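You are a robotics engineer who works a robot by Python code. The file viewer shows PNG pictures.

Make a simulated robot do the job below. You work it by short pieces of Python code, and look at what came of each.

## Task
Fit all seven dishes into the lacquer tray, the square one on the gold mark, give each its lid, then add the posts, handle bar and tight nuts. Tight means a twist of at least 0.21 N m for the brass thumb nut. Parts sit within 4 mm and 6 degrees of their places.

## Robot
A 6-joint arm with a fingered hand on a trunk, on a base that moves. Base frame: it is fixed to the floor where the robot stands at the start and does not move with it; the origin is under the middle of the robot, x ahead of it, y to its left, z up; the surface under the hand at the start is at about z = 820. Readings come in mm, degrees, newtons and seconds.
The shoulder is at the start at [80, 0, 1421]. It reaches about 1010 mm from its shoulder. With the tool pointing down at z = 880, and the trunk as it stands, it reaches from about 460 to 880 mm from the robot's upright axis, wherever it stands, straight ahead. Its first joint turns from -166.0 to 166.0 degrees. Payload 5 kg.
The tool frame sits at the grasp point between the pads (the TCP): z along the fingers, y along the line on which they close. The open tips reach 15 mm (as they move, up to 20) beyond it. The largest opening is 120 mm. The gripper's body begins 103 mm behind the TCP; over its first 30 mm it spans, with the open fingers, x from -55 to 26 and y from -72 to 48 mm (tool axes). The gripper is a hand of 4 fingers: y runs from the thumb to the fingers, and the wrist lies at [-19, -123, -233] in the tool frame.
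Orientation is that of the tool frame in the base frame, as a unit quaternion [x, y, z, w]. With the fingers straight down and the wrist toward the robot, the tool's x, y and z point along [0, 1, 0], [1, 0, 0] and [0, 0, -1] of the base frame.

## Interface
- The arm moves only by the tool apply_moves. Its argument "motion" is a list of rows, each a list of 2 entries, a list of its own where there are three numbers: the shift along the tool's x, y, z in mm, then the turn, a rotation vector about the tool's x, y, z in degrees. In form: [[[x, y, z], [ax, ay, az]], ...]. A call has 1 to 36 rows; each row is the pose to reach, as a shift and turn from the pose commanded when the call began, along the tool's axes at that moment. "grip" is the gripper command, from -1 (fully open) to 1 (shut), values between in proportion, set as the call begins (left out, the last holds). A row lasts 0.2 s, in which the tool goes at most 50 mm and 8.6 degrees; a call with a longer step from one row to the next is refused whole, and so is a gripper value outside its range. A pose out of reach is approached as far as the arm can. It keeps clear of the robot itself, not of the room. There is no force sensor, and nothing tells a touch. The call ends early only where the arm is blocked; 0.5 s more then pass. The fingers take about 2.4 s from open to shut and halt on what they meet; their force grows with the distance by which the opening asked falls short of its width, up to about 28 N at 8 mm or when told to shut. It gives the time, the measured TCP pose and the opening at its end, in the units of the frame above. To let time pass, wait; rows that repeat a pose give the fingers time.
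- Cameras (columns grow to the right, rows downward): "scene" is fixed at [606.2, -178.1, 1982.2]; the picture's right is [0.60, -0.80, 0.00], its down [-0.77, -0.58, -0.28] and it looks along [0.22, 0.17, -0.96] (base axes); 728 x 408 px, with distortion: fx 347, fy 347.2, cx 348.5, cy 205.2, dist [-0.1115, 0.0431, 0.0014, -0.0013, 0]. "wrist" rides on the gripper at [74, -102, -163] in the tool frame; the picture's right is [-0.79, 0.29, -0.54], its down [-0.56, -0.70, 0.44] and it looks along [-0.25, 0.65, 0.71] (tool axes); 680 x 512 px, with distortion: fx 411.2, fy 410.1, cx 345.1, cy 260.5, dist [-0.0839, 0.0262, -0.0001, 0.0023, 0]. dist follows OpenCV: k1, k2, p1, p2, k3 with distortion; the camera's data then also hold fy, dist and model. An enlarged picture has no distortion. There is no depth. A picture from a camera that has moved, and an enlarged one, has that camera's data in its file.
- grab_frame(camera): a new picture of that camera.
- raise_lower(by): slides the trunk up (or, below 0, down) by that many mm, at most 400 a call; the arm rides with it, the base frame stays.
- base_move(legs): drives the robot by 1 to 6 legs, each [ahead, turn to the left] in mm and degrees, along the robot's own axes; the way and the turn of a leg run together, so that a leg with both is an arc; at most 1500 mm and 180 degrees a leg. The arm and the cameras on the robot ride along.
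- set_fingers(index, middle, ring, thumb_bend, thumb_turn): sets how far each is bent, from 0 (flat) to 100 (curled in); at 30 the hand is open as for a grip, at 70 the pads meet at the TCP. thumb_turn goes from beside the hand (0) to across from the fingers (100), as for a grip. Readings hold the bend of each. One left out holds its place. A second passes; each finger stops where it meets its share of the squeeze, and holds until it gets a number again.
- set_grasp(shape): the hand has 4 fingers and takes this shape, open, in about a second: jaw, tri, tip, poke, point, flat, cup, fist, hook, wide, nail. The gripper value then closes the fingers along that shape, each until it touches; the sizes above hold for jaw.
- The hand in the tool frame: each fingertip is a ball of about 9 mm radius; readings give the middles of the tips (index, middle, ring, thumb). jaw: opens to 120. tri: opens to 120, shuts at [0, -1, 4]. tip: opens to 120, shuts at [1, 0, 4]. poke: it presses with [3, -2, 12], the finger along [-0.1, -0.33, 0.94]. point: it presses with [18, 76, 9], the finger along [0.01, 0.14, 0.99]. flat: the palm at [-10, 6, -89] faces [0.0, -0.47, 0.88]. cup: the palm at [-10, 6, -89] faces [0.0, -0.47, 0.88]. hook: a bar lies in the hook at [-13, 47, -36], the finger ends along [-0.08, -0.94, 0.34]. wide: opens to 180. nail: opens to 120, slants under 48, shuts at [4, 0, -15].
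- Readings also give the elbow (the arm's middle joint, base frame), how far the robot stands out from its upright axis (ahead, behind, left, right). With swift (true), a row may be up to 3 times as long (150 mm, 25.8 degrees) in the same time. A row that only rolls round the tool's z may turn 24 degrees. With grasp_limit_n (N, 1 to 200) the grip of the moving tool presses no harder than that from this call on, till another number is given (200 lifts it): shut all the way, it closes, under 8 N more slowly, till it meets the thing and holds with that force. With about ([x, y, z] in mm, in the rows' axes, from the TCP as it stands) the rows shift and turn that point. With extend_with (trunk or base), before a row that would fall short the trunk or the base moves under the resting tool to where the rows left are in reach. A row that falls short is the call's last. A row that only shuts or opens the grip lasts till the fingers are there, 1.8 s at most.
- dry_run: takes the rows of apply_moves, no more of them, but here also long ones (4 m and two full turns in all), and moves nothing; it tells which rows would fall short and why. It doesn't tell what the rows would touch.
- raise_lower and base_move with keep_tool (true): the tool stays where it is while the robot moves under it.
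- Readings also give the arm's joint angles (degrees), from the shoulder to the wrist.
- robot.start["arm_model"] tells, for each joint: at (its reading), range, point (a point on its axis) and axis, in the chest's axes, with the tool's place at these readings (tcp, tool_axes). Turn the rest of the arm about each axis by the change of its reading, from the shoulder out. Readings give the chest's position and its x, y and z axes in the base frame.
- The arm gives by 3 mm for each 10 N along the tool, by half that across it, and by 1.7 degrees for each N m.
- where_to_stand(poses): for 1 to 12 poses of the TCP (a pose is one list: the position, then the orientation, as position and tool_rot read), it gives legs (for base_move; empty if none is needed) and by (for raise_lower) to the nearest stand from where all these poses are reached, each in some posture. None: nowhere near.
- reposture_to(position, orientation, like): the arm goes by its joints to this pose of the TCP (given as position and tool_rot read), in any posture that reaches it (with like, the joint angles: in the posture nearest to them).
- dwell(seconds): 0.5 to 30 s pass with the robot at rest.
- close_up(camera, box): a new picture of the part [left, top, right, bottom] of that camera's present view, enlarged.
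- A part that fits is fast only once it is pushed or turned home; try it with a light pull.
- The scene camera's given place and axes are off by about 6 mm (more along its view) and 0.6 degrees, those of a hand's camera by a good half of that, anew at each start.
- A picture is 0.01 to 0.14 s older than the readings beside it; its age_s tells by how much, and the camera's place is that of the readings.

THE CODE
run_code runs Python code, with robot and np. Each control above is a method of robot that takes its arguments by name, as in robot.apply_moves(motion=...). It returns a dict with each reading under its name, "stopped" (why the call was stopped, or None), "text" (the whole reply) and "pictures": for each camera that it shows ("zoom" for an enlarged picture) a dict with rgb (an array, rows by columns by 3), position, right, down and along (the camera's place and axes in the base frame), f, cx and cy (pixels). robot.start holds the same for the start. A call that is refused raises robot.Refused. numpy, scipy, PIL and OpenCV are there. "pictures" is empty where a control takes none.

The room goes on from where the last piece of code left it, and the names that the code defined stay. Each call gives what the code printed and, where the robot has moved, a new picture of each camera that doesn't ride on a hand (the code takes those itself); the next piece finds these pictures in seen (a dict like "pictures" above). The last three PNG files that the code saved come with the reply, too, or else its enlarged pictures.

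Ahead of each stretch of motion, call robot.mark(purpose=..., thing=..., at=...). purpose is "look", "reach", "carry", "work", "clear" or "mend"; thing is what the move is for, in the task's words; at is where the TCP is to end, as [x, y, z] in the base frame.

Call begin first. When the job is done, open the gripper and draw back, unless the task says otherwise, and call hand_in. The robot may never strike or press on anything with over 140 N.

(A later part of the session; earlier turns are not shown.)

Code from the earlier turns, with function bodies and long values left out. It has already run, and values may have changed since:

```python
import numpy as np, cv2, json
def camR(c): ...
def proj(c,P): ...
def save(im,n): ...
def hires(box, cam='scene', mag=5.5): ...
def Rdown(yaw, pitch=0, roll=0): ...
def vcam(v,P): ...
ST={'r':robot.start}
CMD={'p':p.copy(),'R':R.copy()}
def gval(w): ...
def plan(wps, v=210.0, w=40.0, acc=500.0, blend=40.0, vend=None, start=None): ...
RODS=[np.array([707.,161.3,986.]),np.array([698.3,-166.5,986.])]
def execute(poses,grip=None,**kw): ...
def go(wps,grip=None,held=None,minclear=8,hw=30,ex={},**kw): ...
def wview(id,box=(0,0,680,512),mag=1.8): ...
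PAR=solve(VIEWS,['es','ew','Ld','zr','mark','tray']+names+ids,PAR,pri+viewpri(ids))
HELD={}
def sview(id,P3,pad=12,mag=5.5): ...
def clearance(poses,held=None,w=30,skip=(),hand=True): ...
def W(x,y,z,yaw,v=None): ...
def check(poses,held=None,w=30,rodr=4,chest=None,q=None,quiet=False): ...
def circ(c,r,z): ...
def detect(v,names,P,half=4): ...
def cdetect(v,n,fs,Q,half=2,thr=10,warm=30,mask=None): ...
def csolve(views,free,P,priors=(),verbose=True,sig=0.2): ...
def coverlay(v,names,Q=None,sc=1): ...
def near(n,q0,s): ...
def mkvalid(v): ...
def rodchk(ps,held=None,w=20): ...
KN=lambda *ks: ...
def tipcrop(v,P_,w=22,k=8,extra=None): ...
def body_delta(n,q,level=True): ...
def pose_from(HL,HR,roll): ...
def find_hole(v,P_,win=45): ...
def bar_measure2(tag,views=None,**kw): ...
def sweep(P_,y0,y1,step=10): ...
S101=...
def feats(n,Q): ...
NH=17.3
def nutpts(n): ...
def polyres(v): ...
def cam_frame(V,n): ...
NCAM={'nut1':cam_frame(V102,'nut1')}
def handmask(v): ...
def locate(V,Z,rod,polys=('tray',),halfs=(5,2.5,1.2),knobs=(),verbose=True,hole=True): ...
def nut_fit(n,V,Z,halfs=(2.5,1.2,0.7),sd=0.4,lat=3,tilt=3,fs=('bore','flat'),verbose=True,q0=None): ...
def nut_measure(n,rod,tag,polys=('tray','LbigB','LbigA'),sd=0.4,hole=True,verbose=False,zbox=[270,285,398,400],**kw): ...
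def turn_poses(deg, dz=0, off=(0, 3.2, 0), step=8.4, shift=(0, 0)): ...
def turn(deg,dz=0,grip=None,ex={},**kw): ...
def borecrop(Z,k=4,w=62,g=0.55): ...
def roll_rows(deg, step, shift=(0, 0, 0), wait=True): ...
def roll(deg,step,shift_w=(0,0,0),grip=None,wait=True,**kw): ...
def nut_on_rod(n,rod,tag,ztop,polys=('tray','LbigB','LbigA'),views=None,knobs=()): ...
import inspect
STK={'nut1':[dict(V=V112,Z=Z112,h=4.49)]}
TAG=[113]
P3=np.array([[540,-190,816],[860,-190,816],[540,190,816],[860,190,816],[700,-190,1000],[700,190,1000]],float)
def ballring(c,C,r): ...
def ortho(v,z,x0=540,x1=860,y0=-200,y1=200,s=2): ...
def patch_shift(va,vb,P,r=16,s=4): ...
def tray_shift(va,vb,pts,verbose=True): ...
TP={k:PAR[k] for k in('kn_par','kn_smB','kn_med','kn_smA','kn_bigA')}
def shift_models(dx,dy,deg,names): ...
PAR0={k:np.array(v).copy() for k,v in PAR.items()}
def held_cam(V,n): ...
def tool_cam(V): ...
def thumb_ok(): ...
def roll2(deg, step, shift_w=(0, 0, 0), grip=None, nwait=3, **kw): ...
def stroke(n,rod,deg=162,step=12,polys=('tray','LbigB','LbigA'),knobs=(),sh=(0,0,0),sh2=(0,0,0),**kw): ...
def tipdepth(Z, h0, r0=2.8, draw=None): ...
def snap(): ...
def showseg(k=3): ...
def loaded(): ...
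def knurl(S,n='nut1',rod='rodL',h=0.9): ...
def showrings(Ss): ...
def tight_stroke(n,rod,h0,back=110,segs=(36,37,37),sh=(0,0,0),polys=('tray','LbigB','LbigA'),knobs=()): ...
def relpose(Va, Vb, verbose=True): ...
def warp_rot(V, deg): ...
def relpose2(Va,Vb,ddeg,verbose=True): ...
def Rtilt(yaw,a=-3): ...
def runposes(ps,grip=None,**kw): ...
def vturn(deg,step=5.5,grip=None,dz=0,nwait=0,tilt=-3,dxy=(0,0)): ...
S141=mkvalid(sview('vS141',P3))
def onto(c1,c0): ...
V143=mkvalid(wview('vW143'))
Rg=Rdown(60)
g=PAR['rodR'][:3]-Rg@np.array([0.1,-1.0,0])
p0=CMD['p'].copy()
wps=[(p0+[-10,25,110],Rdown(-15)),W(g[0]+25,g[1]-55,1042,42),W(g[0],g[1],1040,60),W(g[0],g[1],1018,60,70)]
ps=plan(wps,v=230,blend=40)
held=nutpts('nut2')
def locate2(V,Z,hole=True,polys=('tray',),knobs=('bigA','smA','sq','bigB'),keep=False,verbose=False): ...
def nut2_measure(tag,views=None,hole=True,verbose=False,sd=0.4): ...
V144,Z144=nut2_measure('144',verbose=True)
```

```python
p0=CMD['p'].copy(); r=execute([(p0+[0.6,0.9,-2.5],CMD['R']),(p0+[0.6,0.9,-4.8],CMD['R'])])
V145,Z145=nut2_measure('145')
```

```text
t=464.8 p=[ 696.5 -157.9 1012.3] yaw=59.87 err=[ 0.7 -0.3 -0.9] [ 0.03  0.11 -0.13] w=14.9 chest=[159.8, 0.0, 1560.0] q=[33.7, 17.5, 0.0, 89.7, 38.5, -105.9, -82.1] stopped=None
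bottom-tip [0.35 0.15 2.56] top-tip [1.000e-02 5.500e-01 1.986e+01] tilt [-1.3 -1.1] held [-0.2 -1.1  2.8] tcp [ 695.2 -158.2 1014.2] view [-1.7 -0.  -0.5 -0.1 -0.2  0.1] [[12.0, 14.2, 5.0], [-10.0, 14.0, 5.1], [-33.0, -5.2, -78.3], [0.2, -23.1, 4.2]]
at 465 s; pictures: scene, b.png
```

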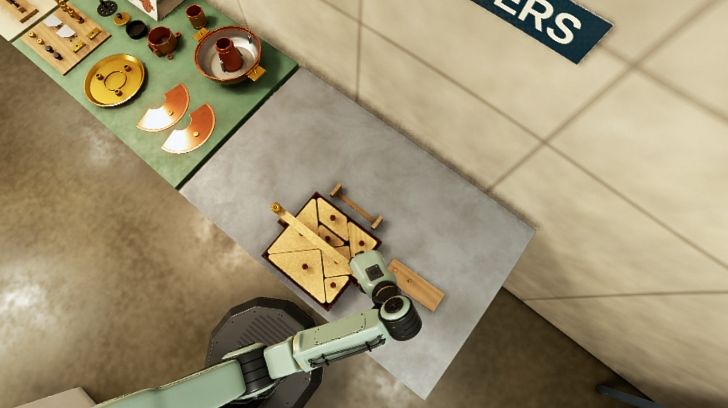

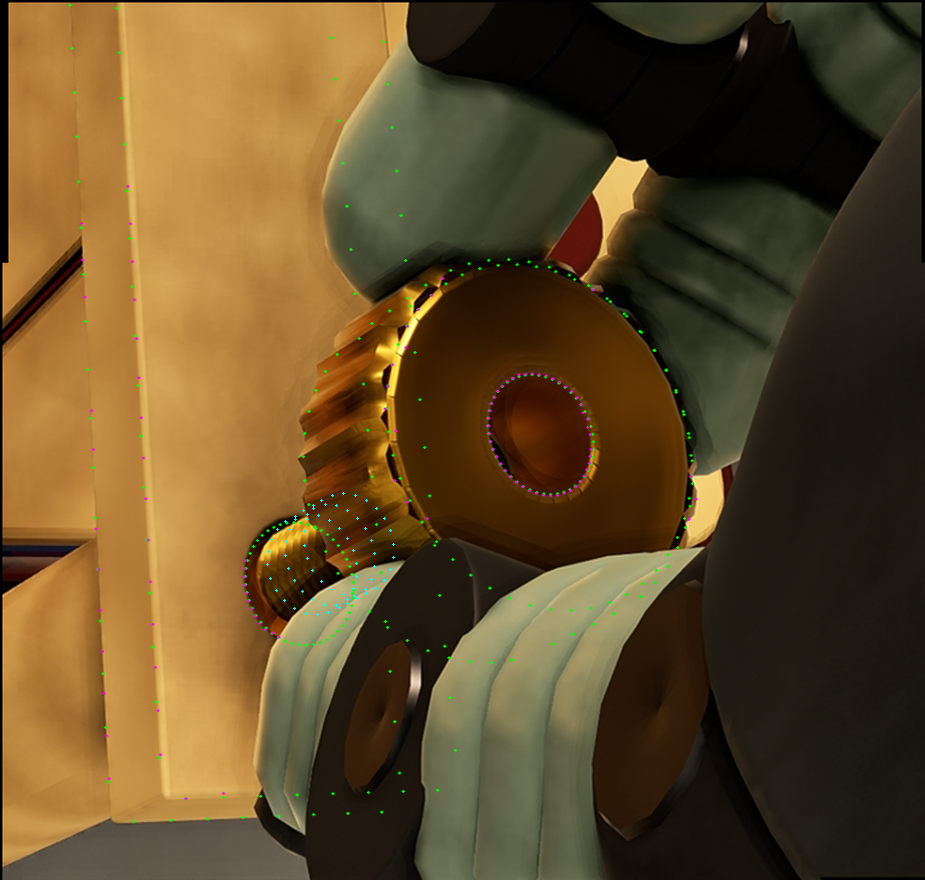

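```python
p0=CMD['p'].copy(); r=execute([(p0+[-0.2,-0.3,z],CMD['R']) for z in (-2.3,-4.6,-7)])
V146,Z146=nut2_measure('146')
```

```text
t=465.7 p=[ 695.9 -158.2 1008.6] yaw=60.09 err=[ 0.3 -0.3  2.4] [0.06 0.22 0.09] w=14.9 chest=[160.0, -0.1, 1560.0] q=[33.7, 17.3, 0.0, 88.9, 38.3, -105.2, -82.8] stopped=None
bottom-tip [ 0.39  0.06 -4.08] top-tip [-1.500e-01  1.000e-02  1.321e+01] tilt [ 0.2 -1.8] held [-0.1 -1.2  2.8] tcp [ 695.1 -158.7 1007.6] view [-0.6 -0.4 -1.2 -0.1 -0.3  0.1] [[12.0, 14.2, 5.0], [-10.0, 14.0, 5.1], [-33.0, -5.2, -78.3], [0.2, -23.1, 4.2]]
at 466 s; pictures: scene, b.png
```

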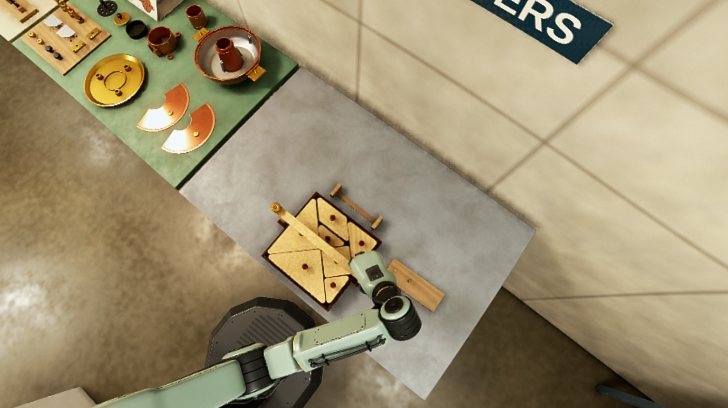

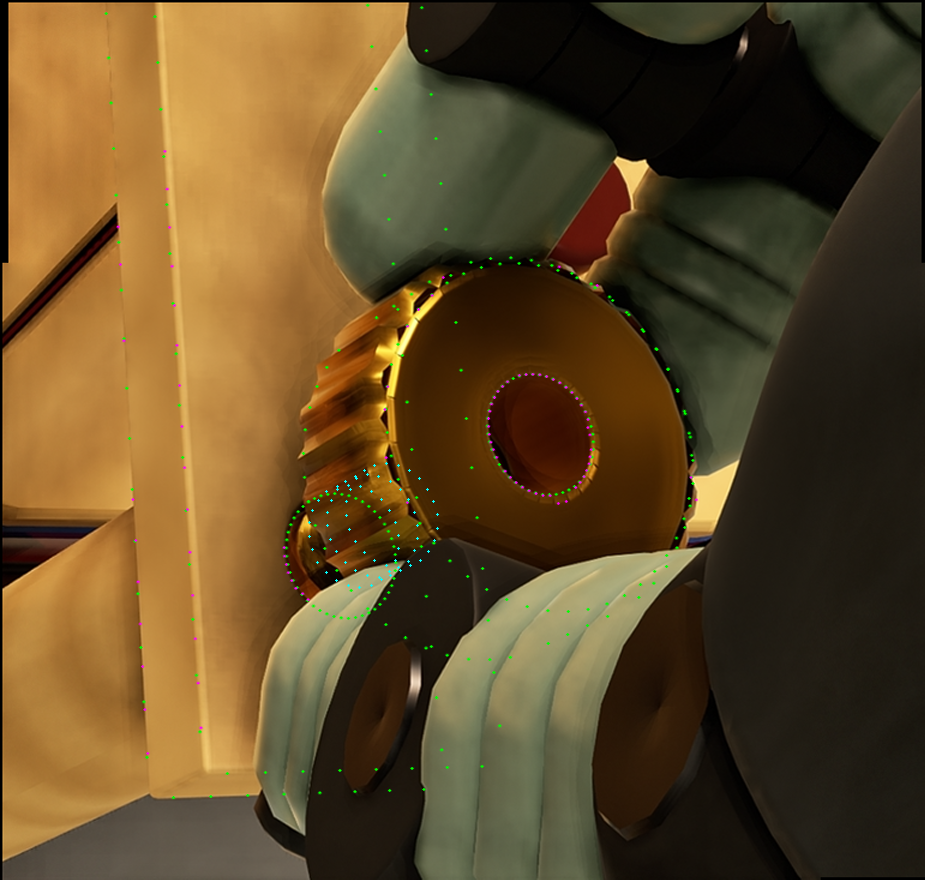

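```python
p0=CMD['p'].copy(); r=execute([(p0+[-0.2,0,z],CMD['R']) for z in (-3.2,-6.4,-9.2)])
V147,Z147=nut2_measure('147',hole=False); save(borecrop(Z147),'a.png')
```

```text
t=466.5 p=[ 695.4 -158.3  999.5] yaw=60.09 err=[ 0.  -0.4  2.5] [0.03 0.11 0.09] w=15.0 chest=[159.5, -0.2, 1560.1] q=[33.7, 17.1, 0.0, 87.9, 38.2, -104.1, -83.7] stopped=None
bottom-tip [  0.54  -0.32 -11.67] top-tip [ 0.02 -0.28  5.62] tilt [-0.1 -1.7] held [-0.4 -1.3  2.8] tcp [ 695.2 -158.8 1000. ] view [-2.2  0.3 -0.5 -0.1 -0.3  0.1] [[10.8, 12.9, 3.4], [-10.4, 14.2, 3.8], [-33.0, -5.2, -78.3], [0.2, -23.1, 4.2]]
at 467 s; pictures: scene, b.png, a.png
```

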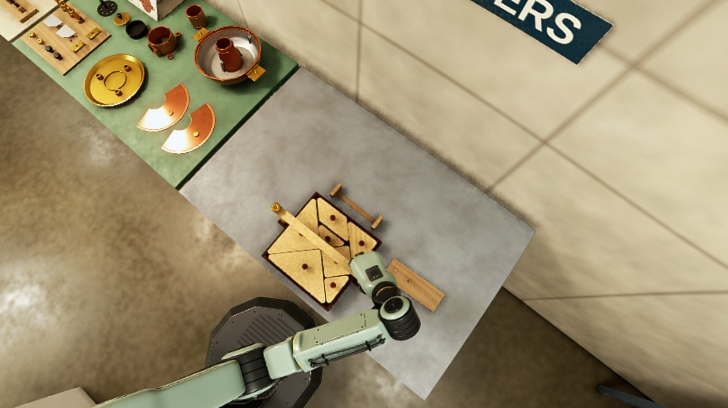

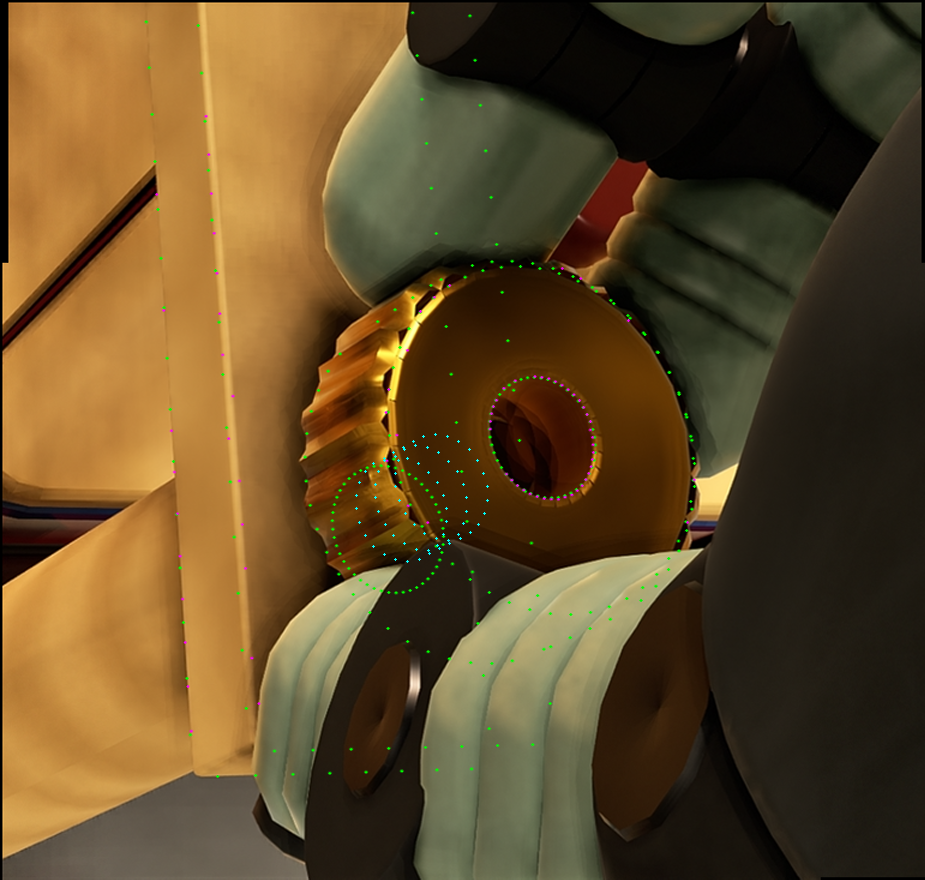

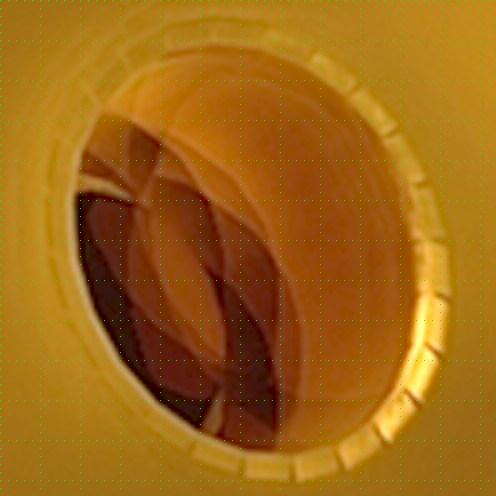

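```python
robot.mark(purpose='work',thing='brass thumb nut',at=[694.8,-159.8,999])
r=turn(160,dz=-0.6,off=(-0.3,-1.2,0)); print(r['fingertips'])
V148=mkvalid(wview('vW148')); Z148=mkvalid(dict(id='vW148',kind='wrist',c=hires([262,290,390,412],cam='wrist',mag=6),r=ST['r'])); PAR['vW148']=np.zeros(6)
nut_fit('nut2',V148,Z148,halfs=(3,2,1.2,0.7),verbose=False); print(held_cam(V148,'nut2').round(2),PAR['nut2'].round(1),'depth',tipdepth(Z147,5.5),tipdepth(Z148,5.0))
save(np.concatenate([borecrop(Z147),borecrop(Z148)],1),'a.png'); save(coverlay(Z148,['nut2'],sc=1.2),'b.png')
```

```text
t=471.1 p=[ 693.7 -163.7  998.4] yaw=-99.98 err=[-1.4 -3.4  2. ] [-0.24 -0.09  0.02] w=14.9 chest=[158.3, 1.0, 1559.7] q=[4.6, 12.0, 0.0, 94.9, -38.9, -106.5, 83.7] stopped=None
[[12.2, 14.4, 4.9], [-11.2, 13.8, 5.8], [-33.0, -5.2, -78.3], [-0.3, -21.7, 4.0]]
[ 0.05 -0.3   2.83] [ 6.950e+02 -1.611e+02  9.965e+02  1.800e+00 -7.000e-01] depth 5.58355113605633 5.04134352000934
at 471 s; pictures: scene, a.png, b.png
```

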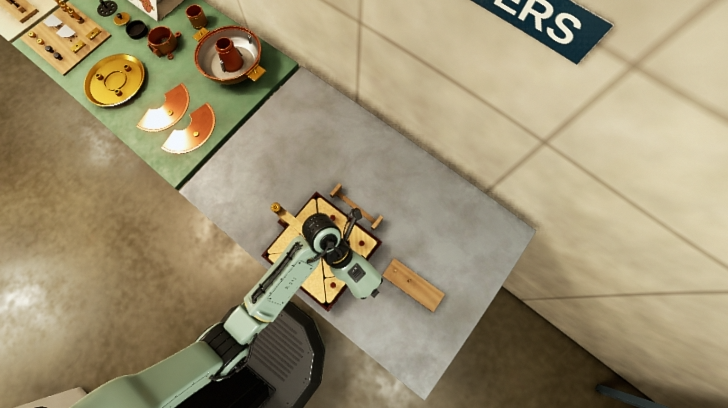

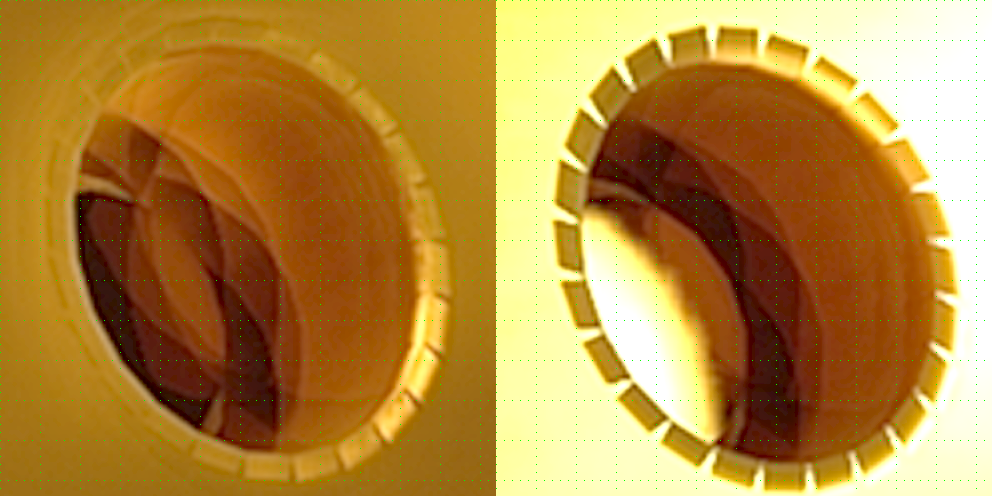

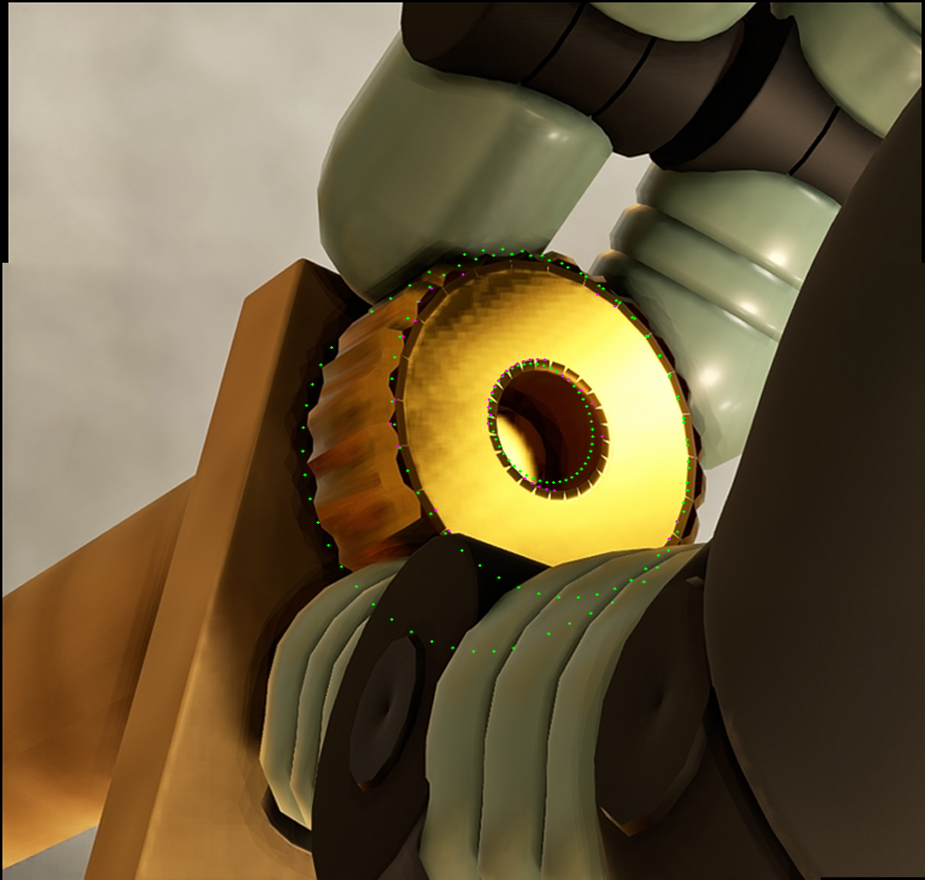

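```python
ZB2=[262,285,390,407]
def nut2_on_rod(tag,h0):
    n='nut2'; V=mkvalid(wview('vW'+tag)); Z=mkvalid(dict(id='vW'+tag,kind='wrist',c=hires(ZB2,cam='wrist',mag=6),r=ST['r']))
    q0=np.r_[PAR['rodR'][:2],991.6+h0,0,0]; PAR[V['id']]=np.zeros(6); PAR[n]=q0.copy(); NCAM['cur']=cam_frame(V,n)
    locate2(V,Z,hole=False); C,R=nut_fit(n,V,Z,sd=0.4,tilt=0.3,verbose=False,q0=q0); h=tipdepth(Z,h0)
    S=dict(V=V,Z=Z,h=h,held=held_cam(V,n),tcp=tool_cam(V)[0]); STK.setdefault(n,[]).append(S)
    print('  top-tip',(C-PAR['rodR'][:3]).round(2),'depth',round(h,2),'held',S['held'].round(1),'tcp',S['tcp'].round(1),'view',PAR[V['id']].round(1),np.array(ST['r']['fingertips'])[[0,1,3]].tolist()); return S
r=roll(-162,20,shift_w=(-0.1,1.1,-1.5),grip=gval(40))
S=nut2_on_rod('149',5.05); TAG[0]=150
save(coverlay(S['Z'],['nut2','bar'],sc=1.2),'b.png')
```

```text
t=475.2 p=[ 695.7 -159.6  996.3] yaw=62.23 err=[ 0.7 -0.4  1.4] [-0.06 -0.22  0.23] w=39.2 chest=[159.1, 0.1, 1560.0] q=[33.8, 17.6, 0.0, 86.6, 38.4, -104.7, -86.1] stopped=None
  top-tip [ 0.12 -0.39  5.25] depth 5.07 held [-0.4 -1.3 -0.5] tcp [ 695.2 -158.8  996.4] view [-2.5  1.5 -1.1 -0.1 -0.1  0. ] [[10.8, 28.9, 5.0], [-11.1, 29.1, 5.0], [-0.7, -29.9, 3.9]]
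at 475 s; pictures: scene, b.png
```

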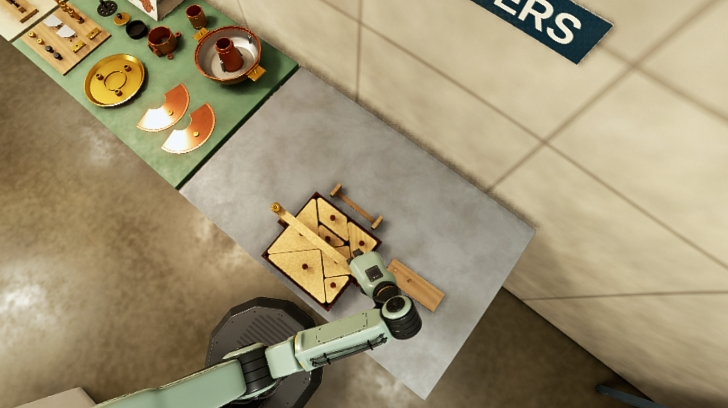

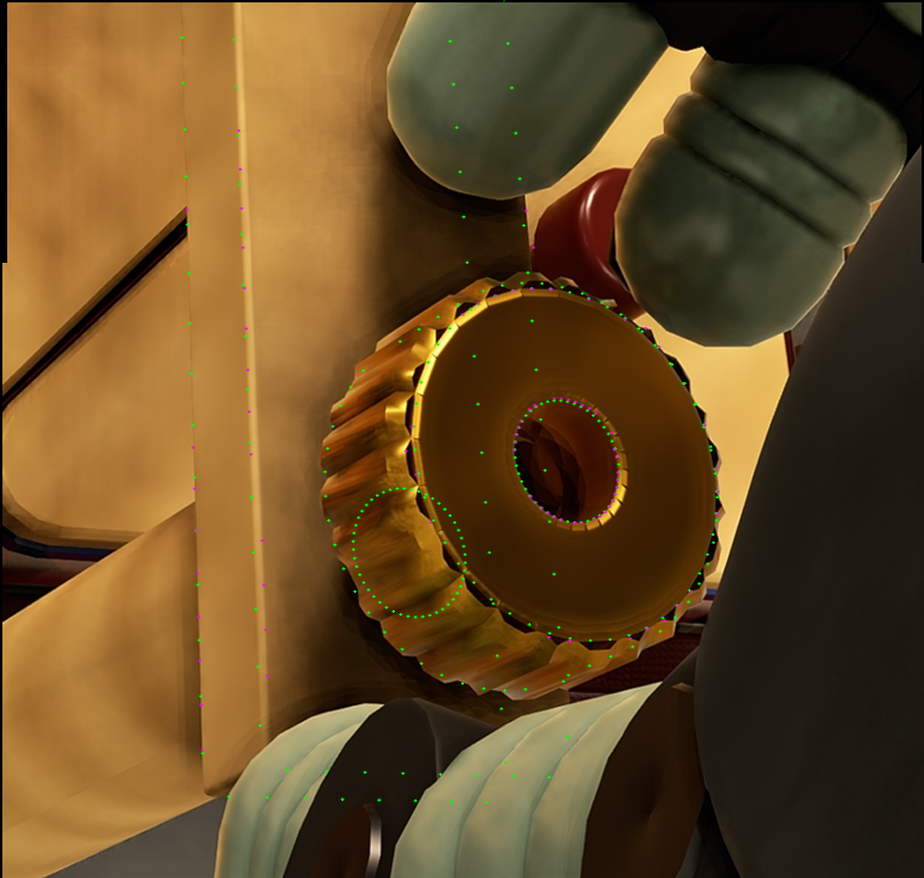

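```python
def stroke2(deg=162,back=162,sh=(0,0,0),sh2=(0,0,0)):
    S=STK['nut2'][-1]; assert thumb_ok()
    r=roll2(deg,12,sh,grip=1,nwait=4) if np.any(sh) else roll(deg,12,grip=1); f=r['fingertips']; print('  end',np.array(f)[[0,1,3]].tolist())
    if r.get('stopped') or abs(f[3][0])>3 or r['width']<13: return None
    roll(-back,20,shift_w=sh2,grip=gval(40)); S2=nut2_on_rod(str(TAG[0]),S['h']-deg/360*1.25); TAG[0]+=1; return S2
def good(S): return S is not None and np.linalg.norm(S['held'][:2]-[0,0.3])<2 and 994.9<S['tcp'][2]<997.2 and thumb_ok() and STK['nut2'][-2]['h']-S['h']>0.3
S=stroke2(sh=(-0.4,-1.3,-0.3))
for k in range(2):
    if not good(S): print('check'); break
    S=stroke2()
save(np.concatenate([borecrop(s['Z'],k=3) for s in STK['nut2'][-4:]],1),'b.png')
```

```text
t=479.4 p=[ 695.3 -161.1  996.3] yaw=-100.10 err=[ 0.7 -0.6  1.7] [-0.15 -0.45 -0.1 ] w=16.8 chest=[158.6, 0.1, 1560.0] q=[4.5, 11.7, 0.0, 94.7, -38.7, -106.1, 84.6] stopped=None
  end [[11.6, 15.2, 5.7], [-10.9, 15.9, 4.4], [0.3, -19.9, 3.1]]
t=483.4 p=[ 695.6 -160.7  995.5] yaw=62.23 err=[ 1.  -0.2  0.9] [ 0.08 -0.14  0.23] w=39.6 chest=[158.9, 0.1, 1559.9] q=[34.0, 17.8, 0.0, 86.2, 38.3, -104.7, -86.3] stopped=None
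  top-tip [ 0.76 -0.37  4.63] depth 4.58 held [0.1 0.9 0.1] tcp [ 695.2 -161.1  996.3] view [-1.3  0.6 -0.8 -0.  -0.1  0.1] [[10.5, 28.3, 5.0], [-10.5, 29.2, 5.3], [-0.2, -29.9, 3.6]]
t=487.6 p=[ 694.8 -161.7  996.4] yaw=-100.10 err=[ 0.2 -1.2  1.8] [-0.41 -0.77 -0.1 ] w=16.3 chest=[158.8, 0.1, 1560.0] q=[4.5, 11.4, 0.0, 94.9, -39.0, -105.7, 84.7] stopped=None
  end [[12.1, 14.4, 5.3], [-10.8, 16.2, 4.9], [-0.1, -21.1, 3.3]]
t=491.6 p=[ 693.5 -159.8  997. ] yaw=62.23 err=[-1.1  0.7  2.4] [-0.03 -0.11  0.23] w=41.5 chest=[159.0, 0.2, 1560.0] q=[33.9, 17.7, 0.0, 86.5, 38.3, -104.8, -86.2] stopped=None
  top-tip [ 0.43 -0.32  4.24] depth 4.08 held [-0.2  0.9  1. ] tcp [ 694.6 -160.8  996.8] view [-0.4  0.1  0.8 -0.  -0.2  0.2] [[12.3, 28.6, 4.5], [-12.5, 28.7, 4.6], [0.7, -30.2, 3.4]]
t=495.9 p=[ 693.8 -160.3  996.8] yaw=-99.87 err=[-0.8  0.2  2.2] [-0.49 -0.3   0.13] w=17.8 chest=[158.8, 0.5, 1560.0] q=[4.5, 11.7, 0.0, 94.7, -39.0, -106.0, 84.5] stopped=None
  end [[11.4, 14.6, 5.6], [-12.7, 16.7, 5.2], [-0.3, -20.9, 2.7]]
t=499.9 p=[ 703.2 -163.1  995.8] yaw=61.51 err=[ 8.6 -2.6  1.2] [-0.33 -0.86 -0.49] w=41.4 chest=[162.6, -0.5, 1559.8] q=[33.9, 17.8, 0.0, 86.2, 38.4, -103.6, -86.2] stopped=None
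  top-tip [ 1.16 -0.3   3.67] depth 3.9 held [ 7.9 -0.4  0.8] tcp [ 703.1 -163.5  996.2] view [ 0.6  0.3 -1.5 -0.1  0.1  0. ] [[9.2, 32.1, 5.3], [-12.1, 29.7, 5.4], [0.2, -29.9, 4.7]]
at 500 s; pictures: scene, b.png
```

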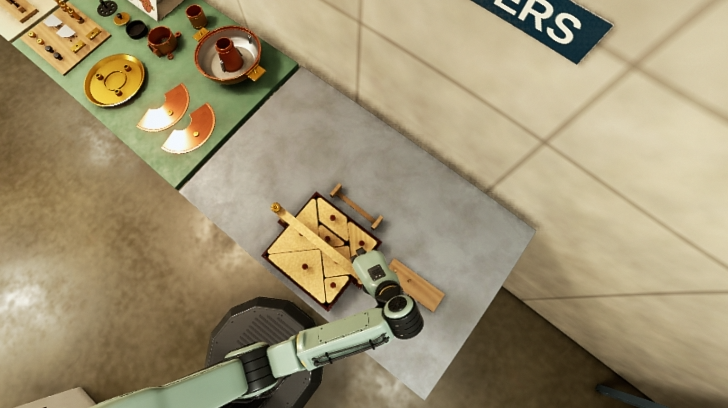

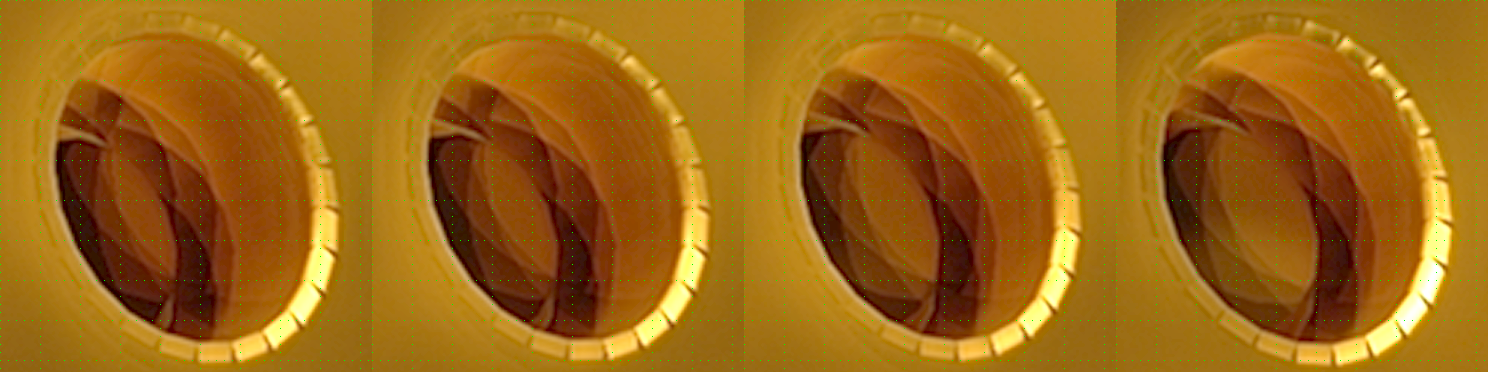

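```python
robot.mark(purpose='mend',thing='brass thumb nut',at=[694.8,-160.5,995.5])
p0=CMD['p'].copy()
r=runposes([(p0,Rdown(y)) for y in(55,43,31,22)]+[(p0+[0,0,-0.9],Rdown(15))])
S150=mkvalid(sview('vS150',P3)); x=tray_shift(S141,S150,TP)
S=nut2_on_rod(str(TAG[0]),3.55); TAG[0]+=1
save(coverlay(S['Z'],['nut2','bar'],sc=1.2),'b.png'); save(S['V']['c']['rgb'],'a.png')
```

```text
t=501.4 p=[ 696.2 -159.9  993.5] yaw=15.11 err=[ 1.6  0.6 -0.2] [ 0.25 -0.05  0.11] w=39.8 chest=[159.8, -0.2, 1560.6] q=[31.8, 4.0, 0.0, 104.3, 26.4, -81.9, -44.3] stopped=None
kn_par [-0.06 -0.1 ] 0.98
kn_smB [-0.39 -0.2 ] 0.978
kn_med [-0.17 -0.15] 0.97
kn_smA [-0.03  0.09] 0.912
kn_bigA [-0.    0.01] 0.994
corner1 [0.11 0.27] 0.729
corner2 [-0.13 -0.05] 0.989
mid [-0.22  0.16] 0.963
mid2 [-0.02 -0.1 ] 0.993
mid3 [0.03 0.18] 0.992
kn_bigB [-0.28 -0.14] 0.983
kn_sq [-0.36 -0.11] 0.766
corner3 [0.   0.03] 0.997
corner4 [-0.   -0.06] 0.999
shift [-0.11 -0.02] rot -0.01 res 0.29
  top-tip [ 1.07 -0.28  3.6 ] depth 3.86 held [-0.6  0.4 -1.6] tcp [ 695.4 -159.6  993.6] view [-0.6 -0.1 -0.1 -0.1  0.  -0. ] [[10.6, 27.8, 4.9], [-12.1, 29.7, 5.4], [0.2, -29.9, 4.7]]
at 501 s; pictures: scene, b.png, a.png
```

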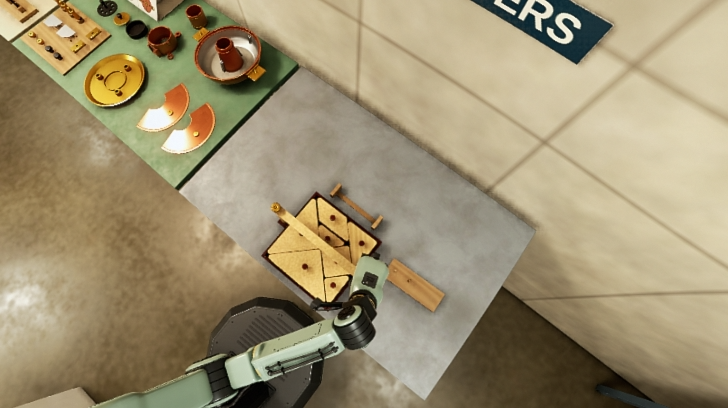

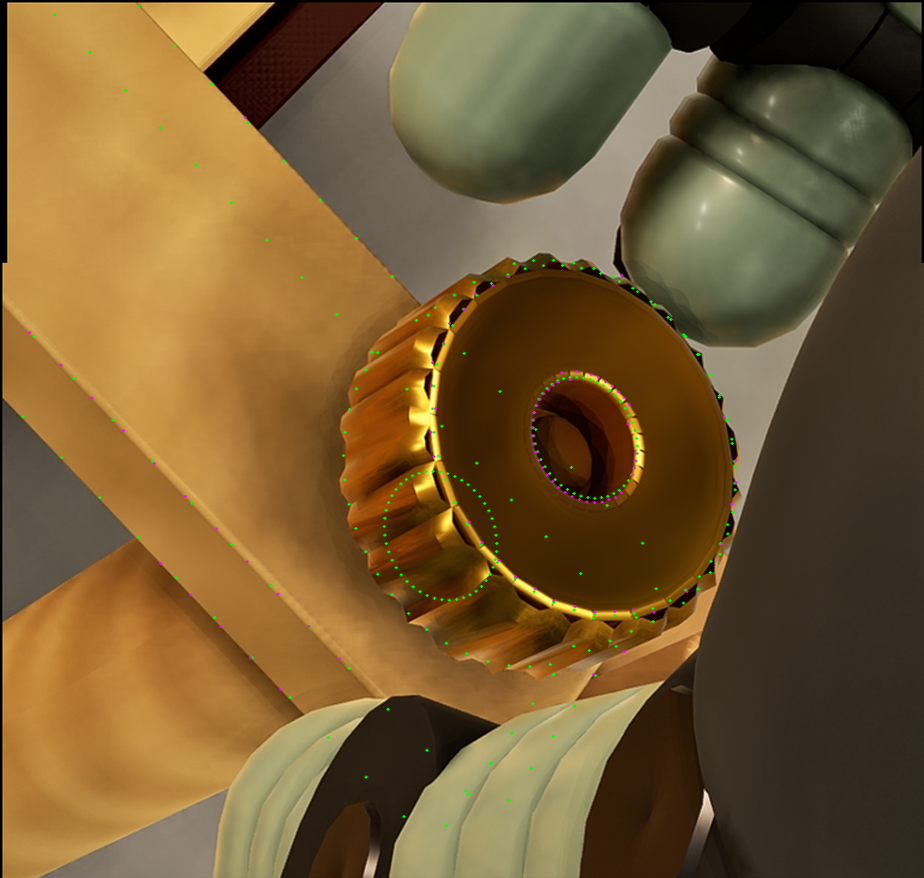

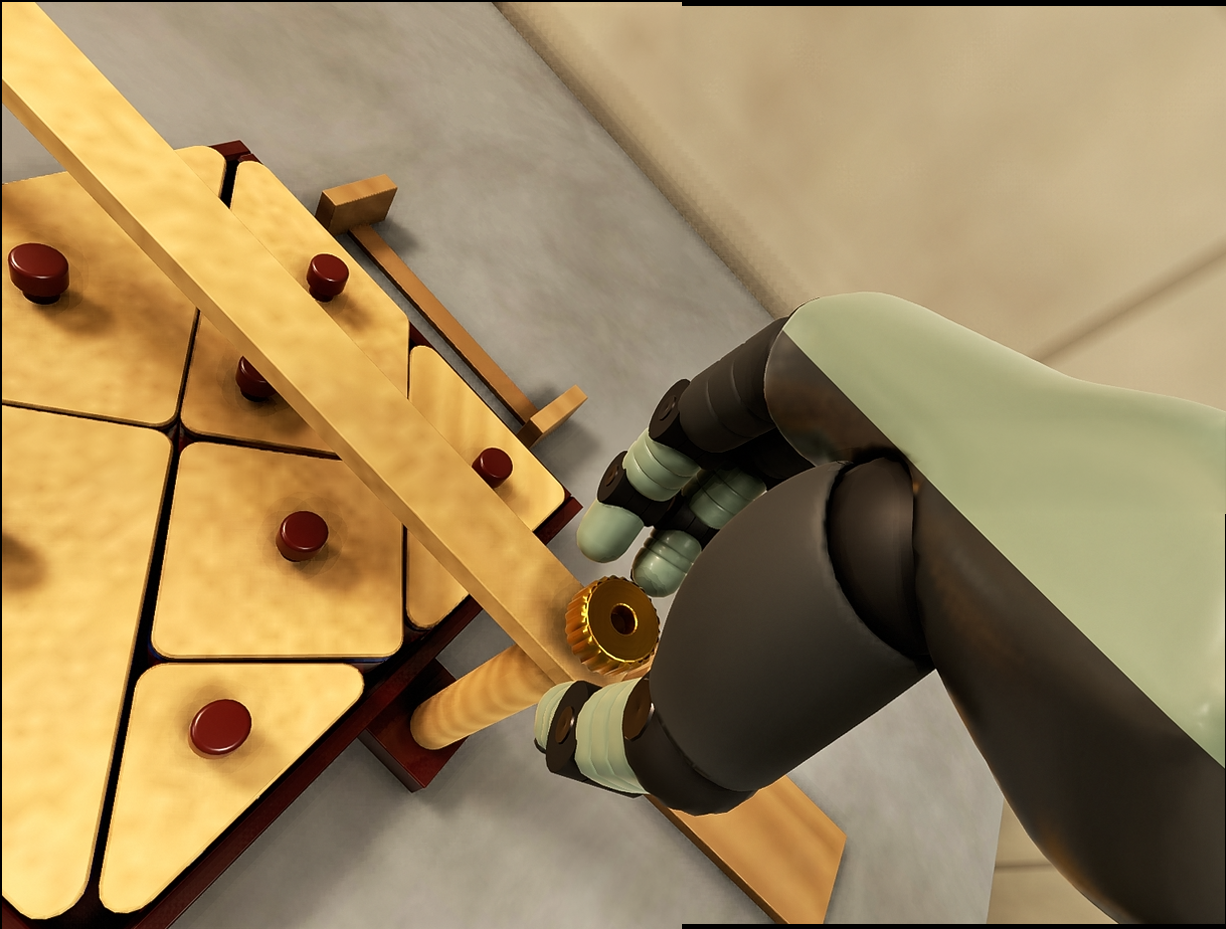

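```python
robot.mark(purpose='work',thing='brass thumb nut',at=[695.2,-159.8,995])
HE=[3.53]; STK['nut2'][-1]['h']=3.53
def good(S,zlo=994.2): return S is not None and np.linalg.norm(S['held'][:2]-[0,0.3])<2 and zlo<S['tcp'][2]<996.6 and thumb_ok()
def stroke3(deg=115,**kw):
    S=stroke2(deg,deg,**kw); HE.append(HE[-1]-deg/360*1.25)
    if S is not None: S['hm']=S['h']; S['h']=HE[-1]; print('  expected',round(HE[-1],2))
    return S
S=stroke3(sh=(0,0,1.3))
for k in range(2):
    if not good(S): print('check'); break
    S=stroke3()
save(np.concatenate([borecrop(s['Z'],k=3) for s in STK['nut2'][-4:]],1),'b.png')
```

```text
t=504.9 p=[ 695.2 -160.5  995.4] yaw=-100.21 err=[0.6 0.  0.4] [-0.28 -0.55 -0.21] w=17.1 chest=[159.8, -0.7, 1560.5] q=[4.6, 11.6, 0.0, 94.7, -38.8, -105.9, 84.7] stopped=None
  end [[11.8, 14.4, 5.3], [-12.1, 15.1, 5.1], [-0.6, -22.1, 2.8]]
t=508.2 p=[ 695.2 -161.6  995.6] yaw=15.44 err=[ 0.6 -1.1  0.6] [-0.09  0.07  0.44] w=40.6 chest=[159.9, -0.9, 1559.5] q=[31.8, 4.1, 0.0, 104.6, 26.4, -82.4, -44.6] stopped=None
  top-tip [ 0.32 -0.42  3.11] depth 3.48 held [ 0.6 -0.4  0.3] tcp [ 695.6 -160.7  995. ] view [-2.   1.4  0.  -0.3 -0.2 -0.3] [[10.8, 28.0, 4.1], [-10.5, 29.0, 5.2], [0.8, -29.6, 2.5]]
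  expected 3.13
t=511.9 p=[ 693.5 -161.3  997. ] yaw=-100.21 err=[-1.1 -0.8  2. ] [-0.14 -0.33 -0.21] w=19.1 chest=[159.0, 0.7, 1559.5] q=[4.6, 11.7, 0.0, 94.8, -38.7, -106.2, 84.5] stopped=None
  end [[12.4, 15.8, 4.2], [-12.2, 14.9, 4.5], [-0.5, -21.1, 2.5]]
t=515.5 p=[ 694.7 -159.5  996. ] yaw=15.21 err=[0.1 1.  1. ] [ 0.11 -0.23  0.21] w=41.3 chest=[159.3, 1.2, 1559.5] q=[31.8, 4.0, 0.0, 104.6, 26.4, -82.2, -44.3] stopped=None
  top-tip [ 0.07 -0.5   2.76] depth 3.0 held [-0.7 -0.5  1.1] tcp [ 695.1 -159.5  995.5] view [-0.7  1.3  0.5 -0.2 -0.1 -0.2] [[12.7, 28.4, 3.5], [-12.5, 28.8, 3.7], [-1.2, -30.2, 3.2]]
  expected 2.73
t=519.2 p=[ 695.  -161.   995.5] yaw=-99.98 err=[ 0.4 -0.5  0.5] [-0.25 -0.21  0.02] w=19.9 chest=[161.3, -1.0, 1559.8] q=[4.5, 11.7, 0.0, 94.7, -38.9, -106.1, 84.5] stopped=None
  end [[10.7, 14.6, 4.5], [-11.7, 15.0, 3.6], [-0.8, -20.5, 2.3]]
t=522.6 p=[ 695.7 -161.9  996.1] yaw=15.53 err=[ 1.1 -1.4  1.1] [-0.05 -0.25  0.53] w=40.1 chest=[161.5, -1.3, 1559.8] q=[31.9, 4.1, 0.0, 104.6, 26.5, -82.2, -44.6] stopped=None
  top-tip [ 0.03 -0.48  2.31] depth 2.57 held [ 0.3 -1.   1. ] tcp [ 695.8 -160.3  994.9] view [-1.6  1.6  0.5 -0.3 -0.1 -0. ] [[12.0, 29.5, 5.2], [-11.2, 29.0, 5.0], [-0.4, -30.5, 3.2]]
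  expected 2.33
at 523 s; pictures: scene, b.png
```

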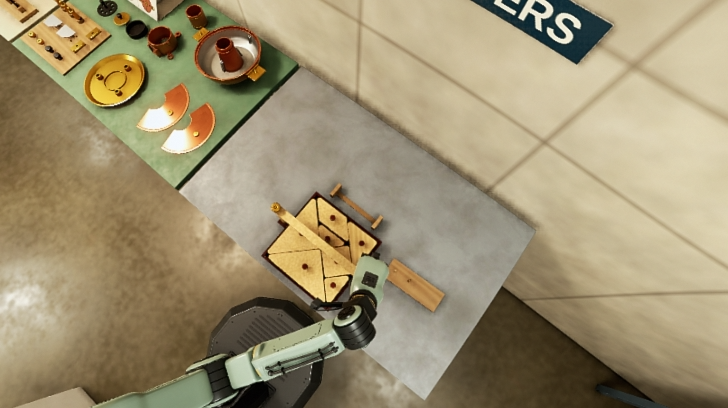

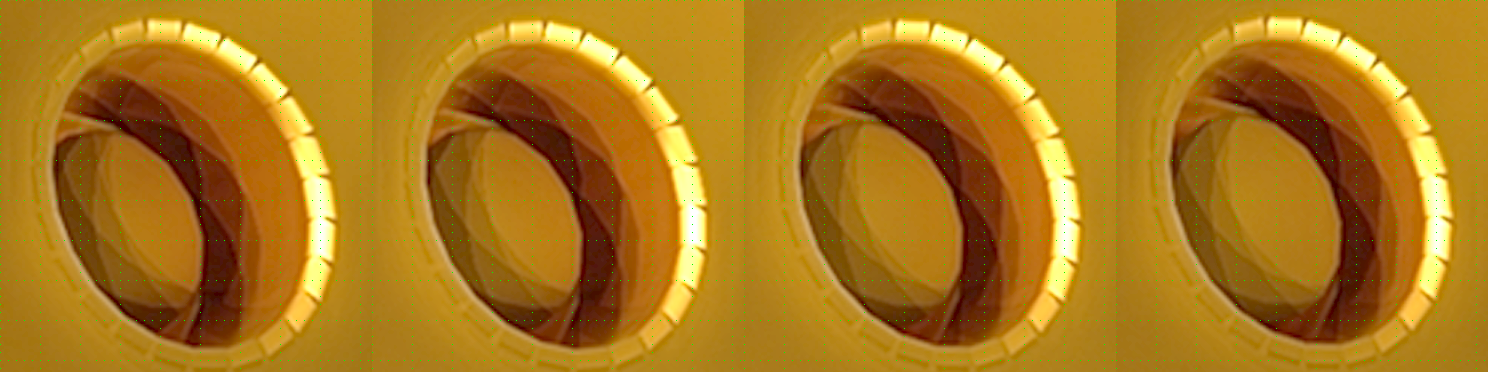

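```python
for k in range(3):
    if not good(S,994.0): print('check'); break
    S=stroke3(sh=(-0.7,-0.2,-0.4)) if k==0 else stroke3()
save(np.concatenate([borecrop(s['Z'],k=3) for s in STK['nut2'][-4:]],1),'b.png')
```

```text
t=526.6 p=[ 694.9 -160.6  994.9] yaw=-100.10 err=[1.  0.1 0.3] [-0.27 -0.44 -0.1 ] w=17.9 chest=[161.3, -0.9, 1559.9] q=[4.5, 11.5, 0.0, 95.0, -38.8, -106.0, 84.5] stopped=None
  end [[11.2, 16.8, 4.2], [-10.9, 17.1, 4.0], [-0.3, -20.0, 3.4]]
t=530.1 p=[ 695.  -160.7  994.5] yaw=15.11 err=[ 1.1  0.  -0.1] [-0.21 -0.27  0.11] w=41.0 chest=[160.9, -0.6, 1559.9] q=[31.9, 3.8, 0.0, 104.8, 26.4, -81.8, -44.5] stopped=None
  top-tip [ 0.44 -0.17  2.04] depth 2.37 held [-0.1  1.1  0.8] tcp [ 694.2 -160.2  994.5] view [ 0.1  2.7  0.1 -0.2 -0.  -0.2] [[11.5, 27.9, 5.0], [-10.7, 29.6, 4.5], [-0.3, -29.4, 3.7]]
  expected 1.93
t=533.9 p=[ 694.6 -160.8  994.6] yaw=-99.99 err=[ 0.7 -0.1  0. ] [-0.6  -0.29  0.02] w=18.1 chest=[161.2, -1.0, 1559.8] q=[4.3, 11.5, 0.0, 94.8, -39.1, -106.0, 84.6] stopped=None
  end [[11.0, 16.6, 5.3], [-10.5, 15.9, 3.5], [-0.6, -20.8, 2.6]]
t=537.3 p=[ 695.  -160.8  996.2] yaw=15.53 err=[ 1.1 -0.1  1.6] [-0.3  -0.2   0.53] w=40.7 chest=[161.1, -1.0, 1559.8] q=[31.9, 3.9, 0.0, 104.6, 26.4, -82.0, -44.9] stopped=None
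  top-tip [ 0.01 -0.71  1.52] depth 1.9 held [0.9 0.  1.6] tcp [ 695.  -161.4  994.7] view [-0.5  1.3  0.7 -0.4 -0.1 -0.1] [[10.6, 28.6, 5.0], [-11.0, 29.1, 4.3], [-0.1, -29.9, 3.9]]
  expected 1.53
t=541.4 p=[ 693.7 -162.   996.4] yaw=-99.87 err=[-0.2 -1.3  1.8] [-0.48 -0.19  0.13] w=18.1 chest=[161.0, -1.1, 1559.8] q=[4.4, 11.7, 0.0, 94.7, -39.0, -106.2, 84.2] stopped=None
  end [[11.2, 16.6, 5.0], [-12.5, 16.4, 5.2], [-0.5, -21.4, 3.2]]
t=544.8 p=[ 693.9 -162.   996.4] yaw=15.27 err=[-0.  -1.3  1.8] [-0.16 -0.02  0.27] w=40.0 chest=[161.0, -1.0, 1559.8] q=[31.9, 4.0, 0.0, 104.7, 26.3, -82.4, -44.5] stopped=None
  top-tip [-0.11 -0.55  1.08] depth 1.47 held [0.3 0.3 2.3] tcp [ 694.4 -160.7  995. ] view [-1.3  2.1 -0.9 -0.4 -0.1 -0.1] [[11.6, 28.8, 5.9], [-11.9, 29.6, 4.3], [0.0, -29.9, 2.9]]
  expected 1.13
at 545 s; pictures: scene, b.png
```

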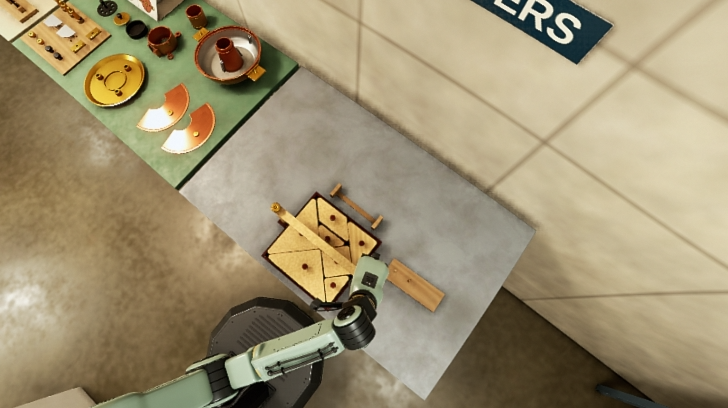

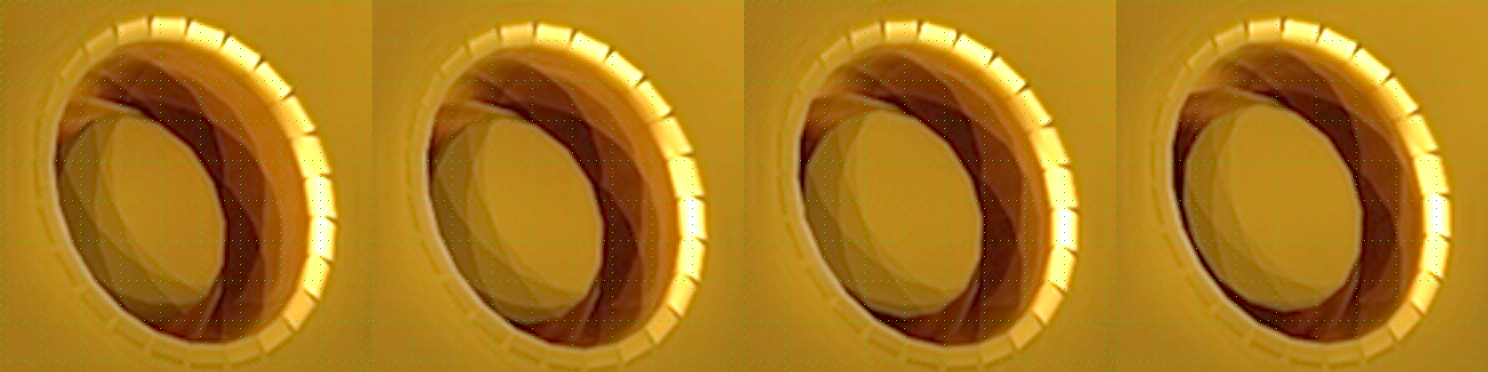

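```python
assert thumb_ok()
r=roll(115,12,grip=1); f=r['fingertips']; print(np.array(f)[[0,1,3]].tolist()); HE.append(HE[-1]-0.4)
assert not r.get('stopped') and abs(f[3][0])<3
p0=CMD['p'].copy()
ps=[(p0,Rdown(y)) for y in(-100,-90,-70,-50,-30,-10)]+[(p0+[0,0,-1.2],Rdown(-1.8)),(p0+[0,0,-2.4],Rdown(6.4)),(p0+[0,0,-3.3],Rdown(14))]
r=runposes(ps,grip=gval(40)); ST['yaw']=14
S=nut2_on_rod(str(TAG[0]),HE[-1]); TAG[0]+=1
save(coverlay(S['Z'],['nut2','bar'],sc=1.2),'b.png')
```

```text
t=548.7 p=[ 693.9 -162.   996.5] yaw=-99.98 err=[-0.  -1.3  1.9] [-0.34  0.03  0.02] w=16.6 chest=[161.6, -1.0, 1559.8] q=[4.5, 11.8, 0.0, 94.7, -39.0, -106.3, 84.0] stopped=None
[[11.5, 16.0, 5.6], [-11.5, 16.0, 5.1], [-0.3, -20.9, 3.0]]
t=552.2 p=[ 694.9 -160.5  993.1] yaw=14.22 err=[1.  0.2 1.8] [-0.21 -0.27  0.22] w=42.2 chest=[161.1, -1.4, 1559.8] q=[31.6, 3.5, 0.0, 104.8, 25.7, -81.1, -43.6] stopped=None
  top-tip [-0.04 -0.52  0.7 ] depth 1.17 held [ 0.3  0.1 -0.2] tcp [ 694.7 -160.6  992.1] view [-1.6  2.1 -0.1 -0.3 -0.1 -0.2] [[11.6, 29.3, 4.6], [-11.2, 29.2, 4.2], [-0.1, -30.5, 3.8]]
at 552 s; pictures: scene, b.png
```

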